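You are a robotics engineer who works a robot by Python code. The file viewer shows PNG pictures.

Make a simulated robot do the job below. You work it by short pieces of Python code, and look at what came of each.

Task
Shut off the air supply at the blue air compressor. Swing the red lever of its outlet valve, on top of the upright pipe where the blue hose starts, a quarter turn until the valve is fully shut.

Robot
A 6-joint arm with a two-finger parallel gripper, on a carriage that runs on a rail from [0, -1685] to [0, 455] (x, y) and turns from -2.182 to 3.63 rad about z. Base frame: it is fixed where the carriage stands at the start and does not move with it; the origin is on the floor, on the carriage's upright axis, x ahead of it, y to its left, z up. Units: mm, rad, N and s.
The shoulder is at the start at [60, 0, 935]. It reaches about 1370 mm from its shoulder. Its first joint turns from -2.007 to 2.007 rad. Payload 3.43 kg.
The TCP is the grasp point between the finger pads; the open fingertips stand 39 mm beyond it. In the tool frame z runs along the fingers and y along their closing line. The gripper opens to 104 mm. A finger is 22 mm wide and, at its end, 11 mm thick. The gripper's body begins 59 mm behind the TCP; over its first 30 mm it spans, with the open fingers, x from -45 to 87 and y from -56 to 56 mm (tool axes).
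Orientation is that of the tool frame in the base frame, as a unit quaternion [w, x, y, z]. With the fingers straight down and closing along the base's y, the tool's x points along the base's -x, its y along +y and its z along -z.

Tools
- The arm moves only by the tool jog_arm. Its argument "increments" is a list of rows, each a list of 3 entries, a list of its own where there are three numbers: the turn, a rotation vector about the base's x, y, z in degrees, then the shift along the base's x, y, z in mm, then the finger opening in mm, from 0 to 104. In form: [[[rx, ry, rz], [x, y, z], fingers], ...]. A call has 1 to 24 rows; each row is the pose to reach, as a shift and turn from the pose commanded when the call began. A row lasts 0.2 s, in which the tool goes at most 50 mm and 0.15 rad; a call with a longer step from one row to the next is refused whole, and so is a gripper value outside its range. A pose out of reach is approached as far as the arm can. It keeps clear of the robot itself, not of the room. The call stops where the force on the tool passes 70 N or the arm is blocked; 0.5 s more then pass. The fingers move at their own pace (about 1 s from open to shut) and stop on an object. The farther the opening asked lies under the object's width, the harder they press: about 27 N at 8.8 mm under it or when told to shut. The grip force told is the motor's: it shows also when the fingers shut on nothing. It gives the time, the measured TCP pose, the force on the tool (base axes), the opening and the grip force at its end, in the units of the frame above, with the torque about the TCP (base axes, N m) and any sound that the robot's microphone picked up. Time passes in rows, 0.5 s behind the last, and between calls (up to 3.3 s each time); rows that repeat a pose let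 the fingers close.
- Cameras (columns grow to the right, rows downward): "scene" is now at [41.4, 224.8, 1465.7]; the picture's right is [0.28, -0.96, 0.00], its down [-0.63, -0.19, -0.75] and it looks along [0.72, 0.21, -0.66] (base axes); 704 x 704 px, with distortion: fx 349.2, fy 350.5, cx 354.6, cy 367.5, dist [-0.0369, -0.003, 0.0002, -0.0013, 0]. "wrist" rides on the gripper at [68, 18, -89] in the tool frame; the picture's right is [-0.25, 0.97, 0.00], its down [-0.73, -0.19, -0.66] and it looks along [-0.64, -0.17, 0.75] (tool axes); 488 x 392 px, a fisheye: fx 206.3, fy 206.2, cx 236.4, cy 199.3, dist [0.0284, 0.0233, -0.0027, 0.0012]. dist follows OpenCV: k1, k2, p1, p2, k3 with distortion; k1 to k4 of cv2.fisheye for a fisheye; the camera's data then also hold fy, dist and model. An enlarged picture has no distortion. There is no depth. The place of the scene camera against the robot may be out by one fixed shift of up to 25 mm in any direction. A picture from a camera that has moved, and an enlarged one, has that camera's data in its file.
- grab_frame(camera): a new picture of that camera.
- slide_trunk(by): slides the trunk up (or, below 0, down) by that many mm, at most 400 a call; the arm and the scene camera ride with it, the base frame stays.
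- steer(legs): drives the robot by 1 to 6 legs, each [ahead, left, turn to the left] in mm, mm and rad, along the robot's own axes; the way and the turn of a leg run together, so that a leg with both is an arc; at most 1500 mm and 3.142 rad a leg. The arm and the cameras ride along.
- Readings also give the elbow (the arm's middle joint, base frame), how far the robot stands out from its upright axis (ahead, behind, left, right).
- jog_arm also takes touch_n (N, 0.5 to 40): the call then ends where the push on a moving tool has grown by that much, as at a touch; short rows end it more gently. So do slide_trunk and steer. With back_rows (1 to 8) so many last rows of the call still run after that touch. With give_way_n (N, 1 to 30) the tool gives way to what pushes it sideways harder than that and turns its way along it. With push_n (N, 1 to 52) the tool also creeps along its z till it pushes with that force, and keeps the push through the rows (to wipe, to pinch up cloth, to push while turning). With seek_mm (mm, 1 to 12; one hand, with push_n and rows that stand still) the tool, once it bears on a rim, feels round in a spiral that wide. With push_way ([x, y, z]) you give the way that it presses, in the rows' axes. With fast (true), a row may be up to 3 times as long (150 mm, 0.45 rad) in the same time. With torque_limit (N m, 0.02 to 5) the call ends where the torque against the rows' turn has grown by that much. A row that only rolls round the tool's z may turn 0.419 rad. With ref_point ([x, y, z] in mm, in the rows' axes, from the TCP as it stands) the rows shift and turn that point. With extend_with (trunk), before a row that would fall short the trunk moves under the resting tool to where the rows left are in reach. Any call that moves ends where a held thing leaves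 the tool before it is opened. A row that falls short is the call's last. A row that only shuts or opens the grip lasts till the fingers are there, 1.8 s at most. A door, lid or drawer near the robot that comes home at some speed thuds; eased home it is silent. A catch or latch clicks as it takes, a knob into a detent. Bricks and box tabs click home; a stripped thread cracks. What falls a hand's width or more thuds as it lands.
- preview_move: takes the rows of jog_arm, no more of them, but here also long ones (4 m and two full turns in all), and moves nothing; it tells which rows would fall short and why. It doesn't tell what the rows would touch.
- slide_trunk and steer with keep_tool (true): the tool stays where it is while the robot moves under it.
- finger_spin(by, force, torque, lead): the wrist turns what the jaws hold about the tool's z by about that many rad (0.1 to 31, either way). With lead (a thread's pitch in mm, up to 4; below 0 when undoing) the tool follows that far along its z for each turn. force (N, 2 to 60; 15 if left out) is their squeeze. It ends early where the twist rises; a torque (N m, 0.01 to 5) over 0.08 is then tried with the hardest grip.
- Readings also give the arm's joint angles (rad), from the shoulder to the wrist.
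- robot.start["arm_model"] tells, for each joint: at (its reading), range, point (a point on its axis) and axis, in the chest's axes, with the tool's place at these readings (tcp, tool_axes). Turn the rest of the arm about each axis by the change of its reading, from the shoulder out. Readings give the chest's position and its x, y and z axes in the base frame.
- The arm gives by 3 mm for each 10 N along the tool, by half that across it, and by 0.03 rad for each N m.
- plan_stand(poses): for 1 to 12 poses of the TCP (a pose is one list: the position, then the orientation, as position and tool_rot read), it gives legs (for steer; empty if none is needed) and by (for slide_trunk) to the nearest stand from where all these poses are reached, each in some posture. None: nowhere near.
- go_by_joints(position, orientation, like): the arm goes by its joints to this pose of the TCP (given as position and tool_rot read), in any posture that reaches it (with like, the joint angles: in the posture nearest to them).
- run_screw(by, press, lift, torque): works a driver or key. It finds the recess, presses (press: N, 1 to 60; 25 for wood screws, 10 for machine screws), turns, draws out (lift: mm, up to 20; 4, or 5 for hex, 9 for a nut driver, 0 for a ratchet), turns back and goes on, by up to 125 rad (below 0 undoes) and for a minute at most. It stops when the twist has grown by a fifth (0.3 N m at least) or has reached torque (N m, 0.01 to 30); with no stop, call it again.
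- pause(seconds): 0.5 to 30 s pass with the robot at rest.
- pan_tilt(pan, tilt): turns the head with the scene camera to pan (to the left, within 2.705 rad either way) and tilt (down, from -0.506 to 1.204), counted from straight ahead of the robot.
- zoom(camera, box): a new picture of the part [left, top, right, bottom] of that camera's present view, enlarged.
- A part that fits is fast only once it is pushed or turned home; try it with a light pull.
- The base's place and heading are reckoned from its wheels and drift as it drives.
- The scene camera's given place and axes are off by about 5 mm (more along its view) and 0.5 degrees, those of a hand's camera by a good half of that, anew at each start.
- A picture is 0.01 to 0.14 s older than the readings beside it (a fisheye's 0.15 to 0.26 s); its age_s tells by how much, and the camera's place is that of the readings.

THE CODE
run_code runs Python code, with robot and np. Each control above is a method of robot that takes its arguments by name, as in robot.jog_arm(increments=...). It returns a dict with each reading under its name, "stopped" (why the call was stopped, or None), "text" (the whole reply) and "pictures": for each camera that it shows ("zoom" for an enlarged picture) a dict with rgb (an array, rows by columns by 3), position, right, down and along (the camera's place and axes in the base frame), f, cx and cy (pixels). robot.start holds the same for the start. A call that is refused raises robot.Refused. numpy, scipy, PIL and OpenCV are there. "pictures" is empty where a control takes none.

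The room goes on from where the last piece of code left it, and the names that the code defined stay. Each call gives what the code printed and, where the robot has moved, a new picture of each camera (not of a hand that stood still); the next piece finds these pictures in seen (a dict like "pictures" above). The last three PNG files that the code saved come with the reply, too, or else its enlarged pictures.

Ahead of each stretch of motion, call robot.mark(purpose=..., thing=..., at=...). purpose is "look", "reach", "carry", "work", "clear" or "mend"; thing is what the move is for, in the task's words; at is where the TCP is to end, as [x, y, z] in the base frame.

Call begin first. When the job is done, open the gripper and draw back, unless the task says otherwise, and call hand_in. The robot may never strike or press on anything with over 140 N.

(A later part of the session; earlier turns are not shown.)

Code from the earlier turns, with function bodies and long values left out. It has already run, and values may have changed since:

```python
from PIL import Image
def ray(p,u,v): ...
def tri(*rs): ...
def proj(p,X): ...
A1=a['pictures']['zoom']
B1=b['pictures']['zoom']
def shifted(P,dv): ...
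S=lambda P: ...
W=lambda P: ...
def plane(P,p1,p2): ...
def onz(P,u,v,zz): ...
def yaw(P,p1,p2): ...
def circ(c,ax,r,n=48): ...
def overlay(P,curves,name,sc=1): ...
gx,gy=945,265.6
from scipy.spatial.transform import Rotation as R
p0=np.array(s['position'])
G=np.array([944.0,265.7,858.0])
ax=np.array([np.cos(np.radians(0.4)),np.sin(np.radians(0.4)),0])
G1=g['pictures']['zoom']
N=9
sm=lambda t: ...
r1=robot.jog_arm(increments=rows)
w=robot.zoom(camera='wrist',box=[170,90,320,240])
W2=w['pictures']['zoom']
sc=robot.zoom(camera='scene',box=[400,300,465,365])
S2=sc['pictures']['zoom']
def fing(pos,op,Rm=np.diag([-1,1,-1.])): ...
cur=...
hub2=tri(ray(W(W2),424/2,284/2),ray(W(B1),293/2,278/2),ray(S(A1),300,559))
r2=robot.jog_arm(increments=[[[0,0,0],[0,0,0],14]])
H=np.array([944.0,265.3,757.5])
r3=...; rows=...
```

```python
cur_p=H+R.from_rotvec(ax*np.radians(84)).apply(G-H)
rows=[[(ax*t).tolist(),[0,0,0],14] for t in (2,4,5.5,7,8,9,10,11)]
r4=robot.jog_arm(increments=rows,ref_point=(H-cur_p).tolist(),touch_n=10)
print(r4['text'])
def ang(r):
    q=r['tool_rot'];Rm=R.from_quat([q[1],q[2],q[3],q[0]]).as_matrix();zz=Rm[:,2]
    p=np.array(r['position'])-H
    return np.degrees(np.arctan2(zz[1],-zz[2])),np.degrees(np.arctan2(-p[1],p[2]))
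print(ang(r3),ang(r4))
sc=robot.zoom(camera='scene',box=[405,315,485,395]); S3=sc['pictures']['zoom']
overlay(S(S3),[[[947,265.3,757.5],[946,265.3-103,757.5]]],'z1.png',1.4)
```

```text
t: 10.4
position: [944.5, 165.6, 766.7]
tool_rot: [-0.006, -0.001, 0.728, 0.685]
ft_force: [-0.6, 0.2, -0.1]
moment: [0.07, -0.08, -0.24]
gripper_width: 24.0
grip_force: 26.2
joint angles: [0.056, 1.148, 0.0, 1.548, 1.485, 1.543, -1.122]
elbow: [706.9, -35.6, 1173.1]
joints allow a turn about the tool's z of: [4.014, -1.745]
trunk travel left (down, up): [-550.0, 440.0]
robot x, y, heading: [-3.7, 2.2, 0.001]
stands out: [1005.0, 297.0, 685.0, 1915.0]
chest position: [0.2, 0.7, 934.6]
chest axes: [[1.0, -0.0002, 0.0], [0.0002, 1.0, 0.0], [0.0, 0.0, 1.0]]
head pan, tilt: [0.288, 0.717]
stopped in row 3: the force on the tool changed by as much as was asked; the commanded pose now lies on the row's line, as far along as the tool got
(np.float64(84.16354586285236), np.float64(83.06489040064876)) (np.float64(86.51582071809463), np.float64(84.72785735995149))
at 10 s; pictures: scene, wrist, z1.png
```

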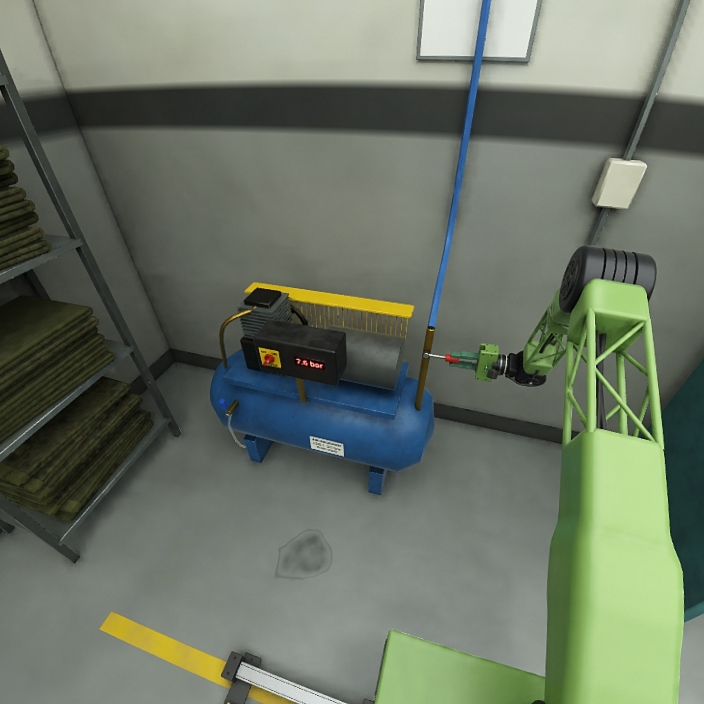

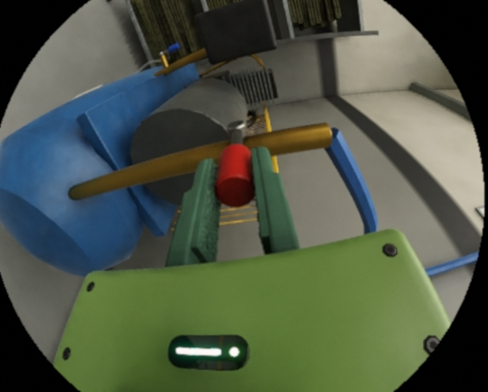

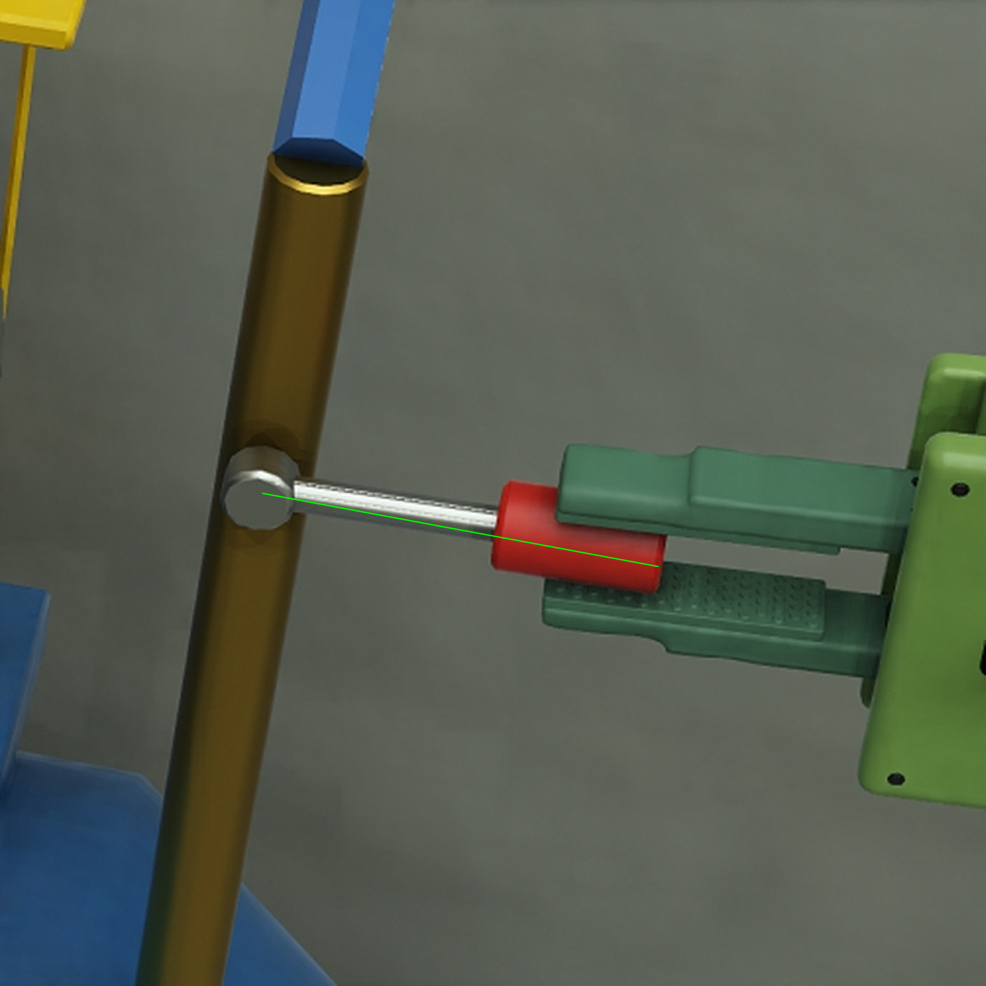

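```python
pn=np.array(r4['position'])
# keep the pivot in line with the fingers, as gripped
rows=[[(ax*t).tolist(),[0,0,0],14] for t in (1.5,3,4.5,6,7,8,9)]
r5=robot.jog_arm(increments=rows,ref_point=(H-pn).tolist(),touch_n=22)
print(r5['text']);print(ang(r5))
sc=robot.zoom(camera='scene',box=[405,315,485,395]); S4=sc['pictures']['zoom']
overlay(S(S4),[[[949,265.3,757.5],[945.3,265.3-103,757.5]]],'z1.png',1.4)
```

```text
t: 12.3
position: [944.3, 164.5, 760.0]
tool_rot: [-0.004, -0.004, 0.7, 0.714]
ft_force: [-3.8, -1.0, 5.1]
moment: [-0.6, 0.05, 0.07]
gripper_width: 24.1
grip_force: 26.5
joint angles: [0.056, 1.18, 0.0, 1.534, 1.517, 1.616, -1.145]
elbow: [715.7, -36.8, 1153.5]
joints allow a turn about the tool's z of: [4.014, -1.745]
trunk travel left (down, up): [-550.0, 440.0]
robot x, y, heading: [-3.7, 2.2, 0.001]
stands out: [1005.0, 297.0, 685.0, 1915.0]
chest position: [-0.1, 0.7, 934.5]
chest axes: [[1.0, 0.0, 0.0003], [0.0, 1.0, 0.0], [-0.0003, 0.0, 1.0]]
head pan, tilt: [0.288, 0.717]
stopped in row 7: the force on the tool changed by as much as was asked; the commanded pose now lies on the row's line, as far along as the tool got
(np.float64(91.13456913096289), np.float64(88.57926498153364))
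at 12 s; pictures: scene, wrist, z1.png
```

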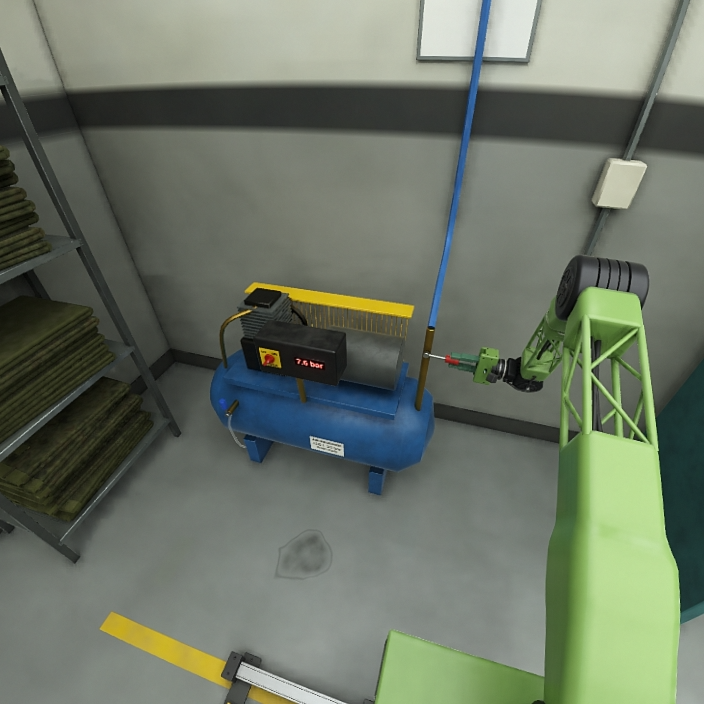

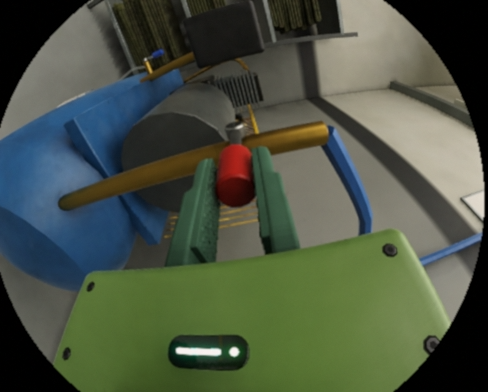

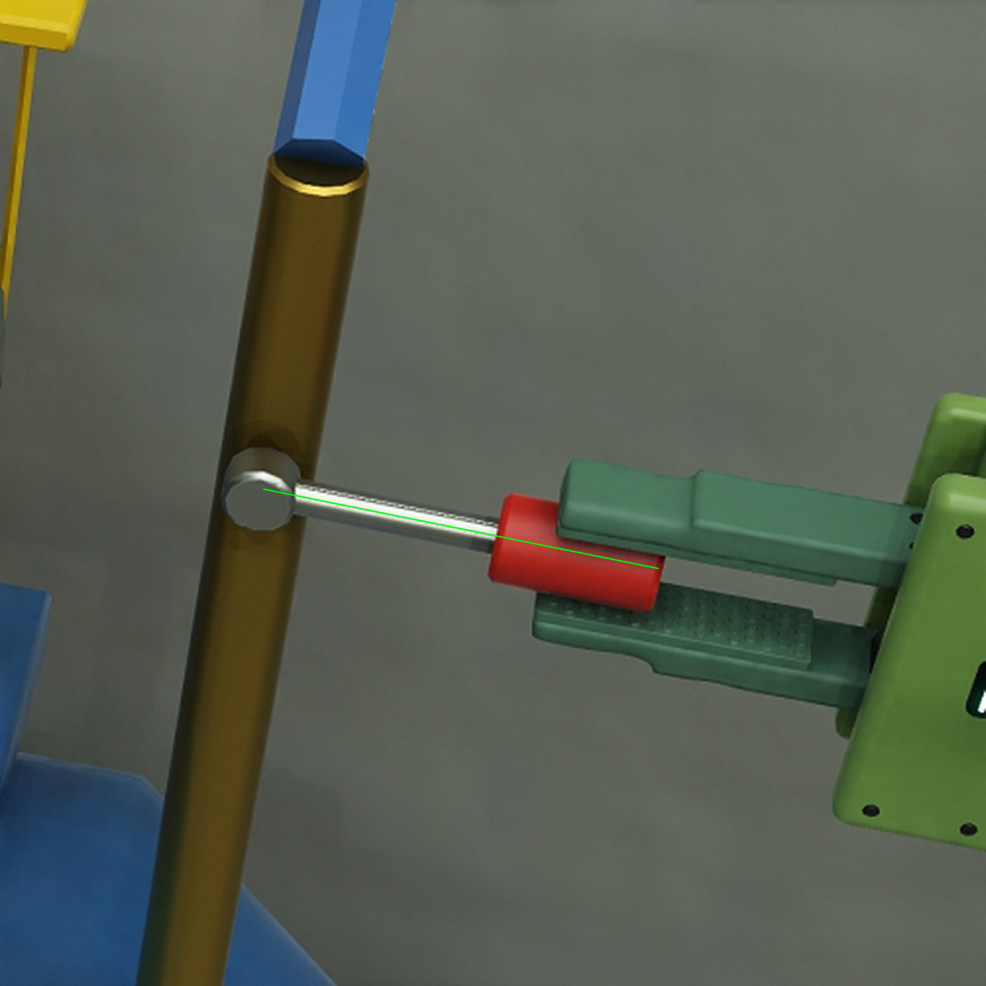

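```python
pn=np.array(r5['position'])
rows=[[[0,0,0],[0,0,0],50],
      [[0,0,0],[0,-12,0],62],
      [[0,0,0],[-1,-38,0],76],
      [[0,0,0],[-8,-70,3],90],
      [[0,0,0],[-22,-98,10],104],
      [[0,0,0],[-34,-114,17],104],
      [[0,0,0],[-40,-120,20],104]]
robot.mark(purpose='clear',thing='red lever of the outlet valve',at=(pn+rows[-1][1]).tolist())
r6=robot.jog_arm(increments=rows)
print(r6['text'])
sc=robot.zoom(camera='scene',box=[405,315,485,395]); S5=sc['pictures']['zoom']
overlay(S(S5),[[[949,265.3,757.5],[945.3,265.3-103,757.5]]],'z1.png',1.4)
w=robot.zoom(camera='wrist',box=[150,20,330,200]); W5=w['pictures']['zoom']
Image.fromarray(W5['rgb']).resize((976,976),Image.LANCZOS).save('z2.png')
c=robot.zoom(camera='scene',box=[200,260,480,540]); Image.fromarray(c['pictures']['zoom']['rgb']).save('z3.png')
```

```text
t: 14.7
position: [904.2, 43.5, 777.2]
tool_rot: [-0.003, -0.004, 0.695, 0.719]
ft_force: [0.2, 0.3, -0.9]
moment: [-0.01, 0.0, -0.04]
gripper_width: 104.1
grip_force: 0.0
joint angles: [0.199, 1.141, 0.0, 1.613, 1.389, 1.679, -1.19]
elbow: [695.5, -126.4, 1180.8]
joints allow a turn about the tool's z of: [4.189, -1.745]
trunk travel left (down, up): [-550.0, 440.0]
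robot x, y, heading: [-3.7, 2.2, 0.001]
stands out: [964.0, 297.0, 685.0, 1915.0]
chest position: [0.1, 0.7, 934.7]
chest axes: [[1.0, 0.0001, 0.0001], [-0.0001, 1.0, 0.0], [-0.0001, 0.0, 1.0]]
head pan, tilt: [0.288, 0.717]
at 15 s; pictures: scene, wrist, z1.png, z2.png, z3.png
```

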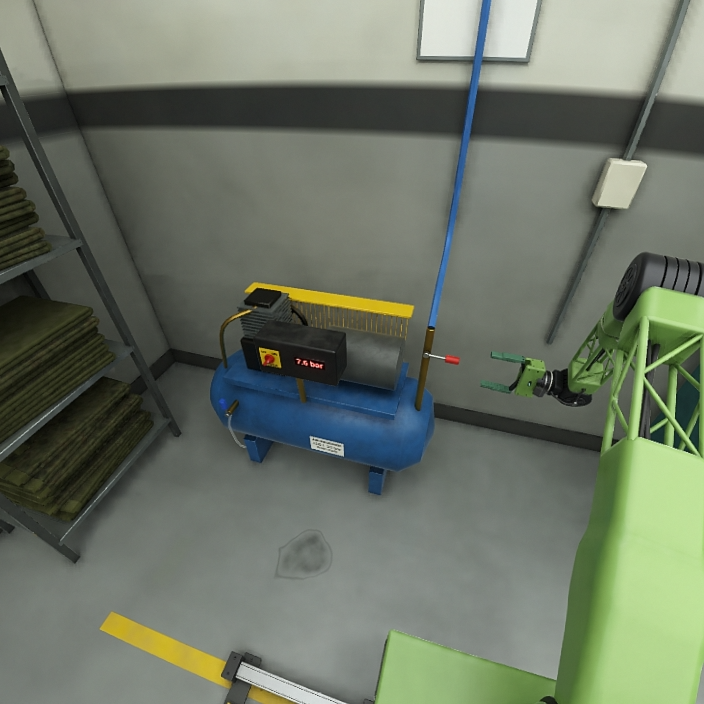

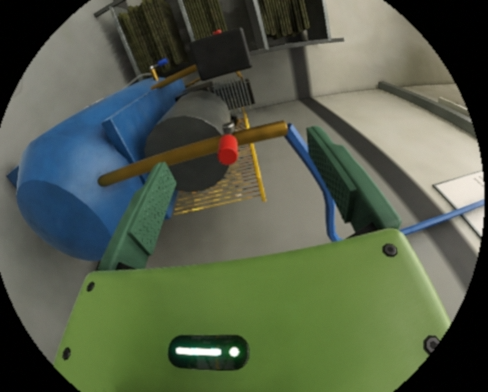

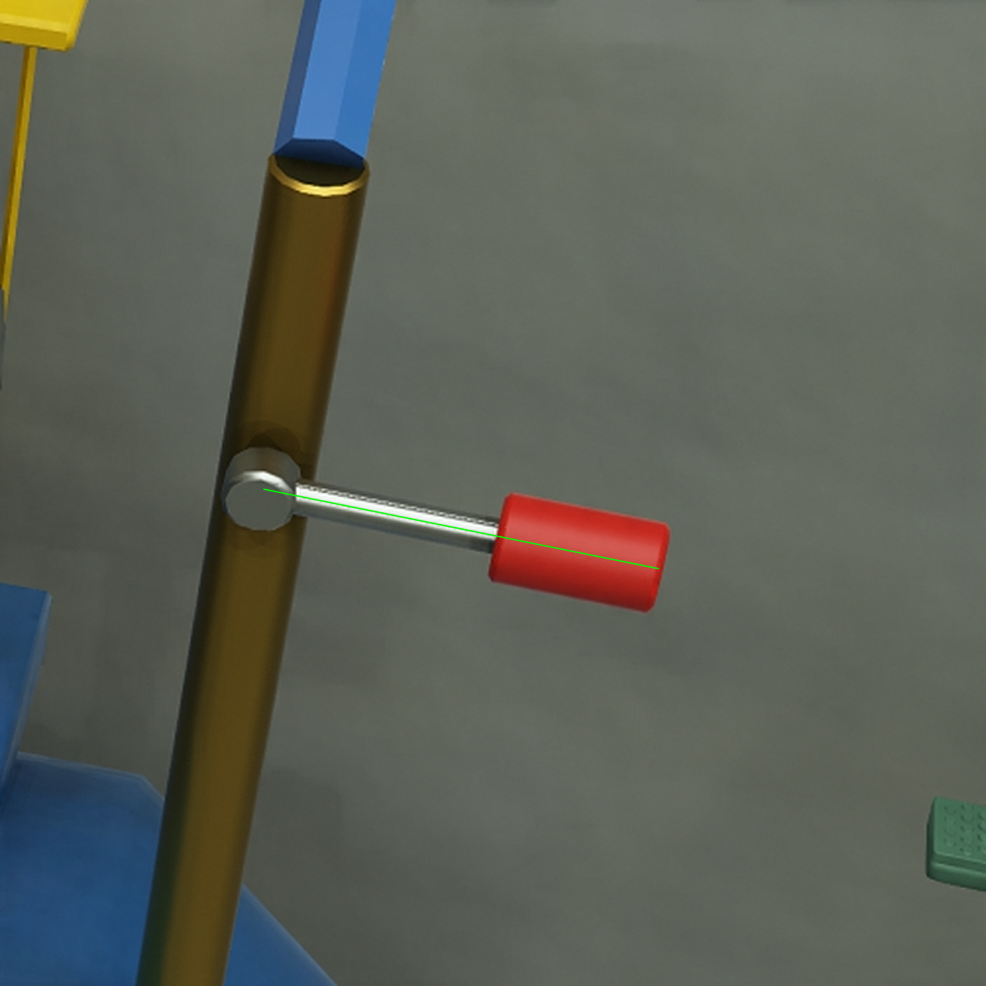

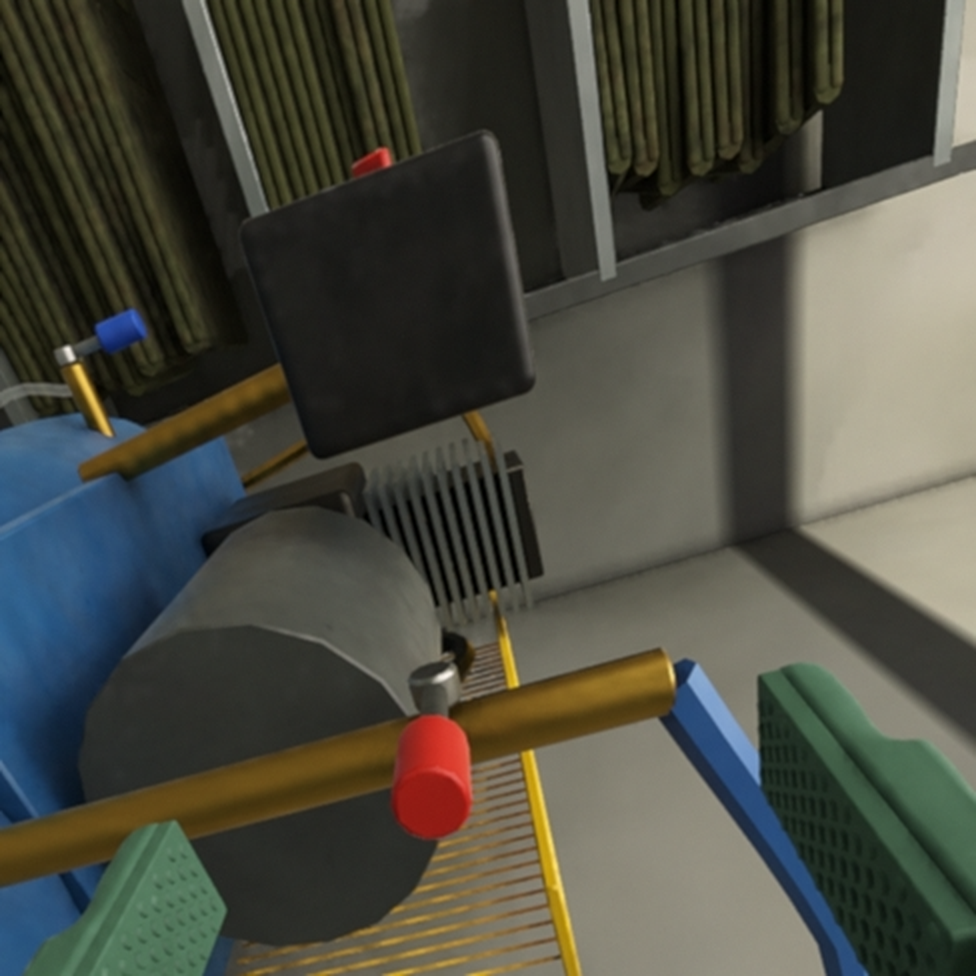

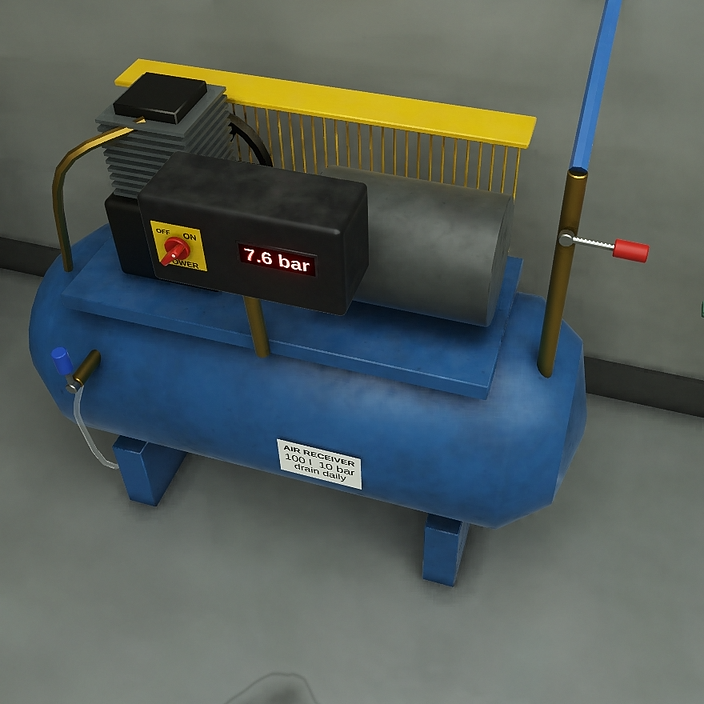

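```python
e_=tri(ray(S(S5),660/1.4,567/1.4),ray(W5,432/2,802/2)); h_=tri(ray(S(S5),259/1.4,499/1.4),ray(W5,433/2,672/2))
print(e_,h_)
dv=e_[0]-h_[0]; print('angle from upright',np.degrees(np.arctan2(-dv[1],dv[2])))
```

```text
(array([944.21097666, 162.08177884, 759.05439794]), [0.21429251943163177, 0.21429251943149338]) (array([943.11829736, 265.6978916 , 759.08069987]), [0.5465081296078063, 0.5465081296074542])
angle from upright 90.01454396855043
at 15 s; pictures: none, as the robot has not moved
```

Request:
hand_in()

```text
Handed in.
```

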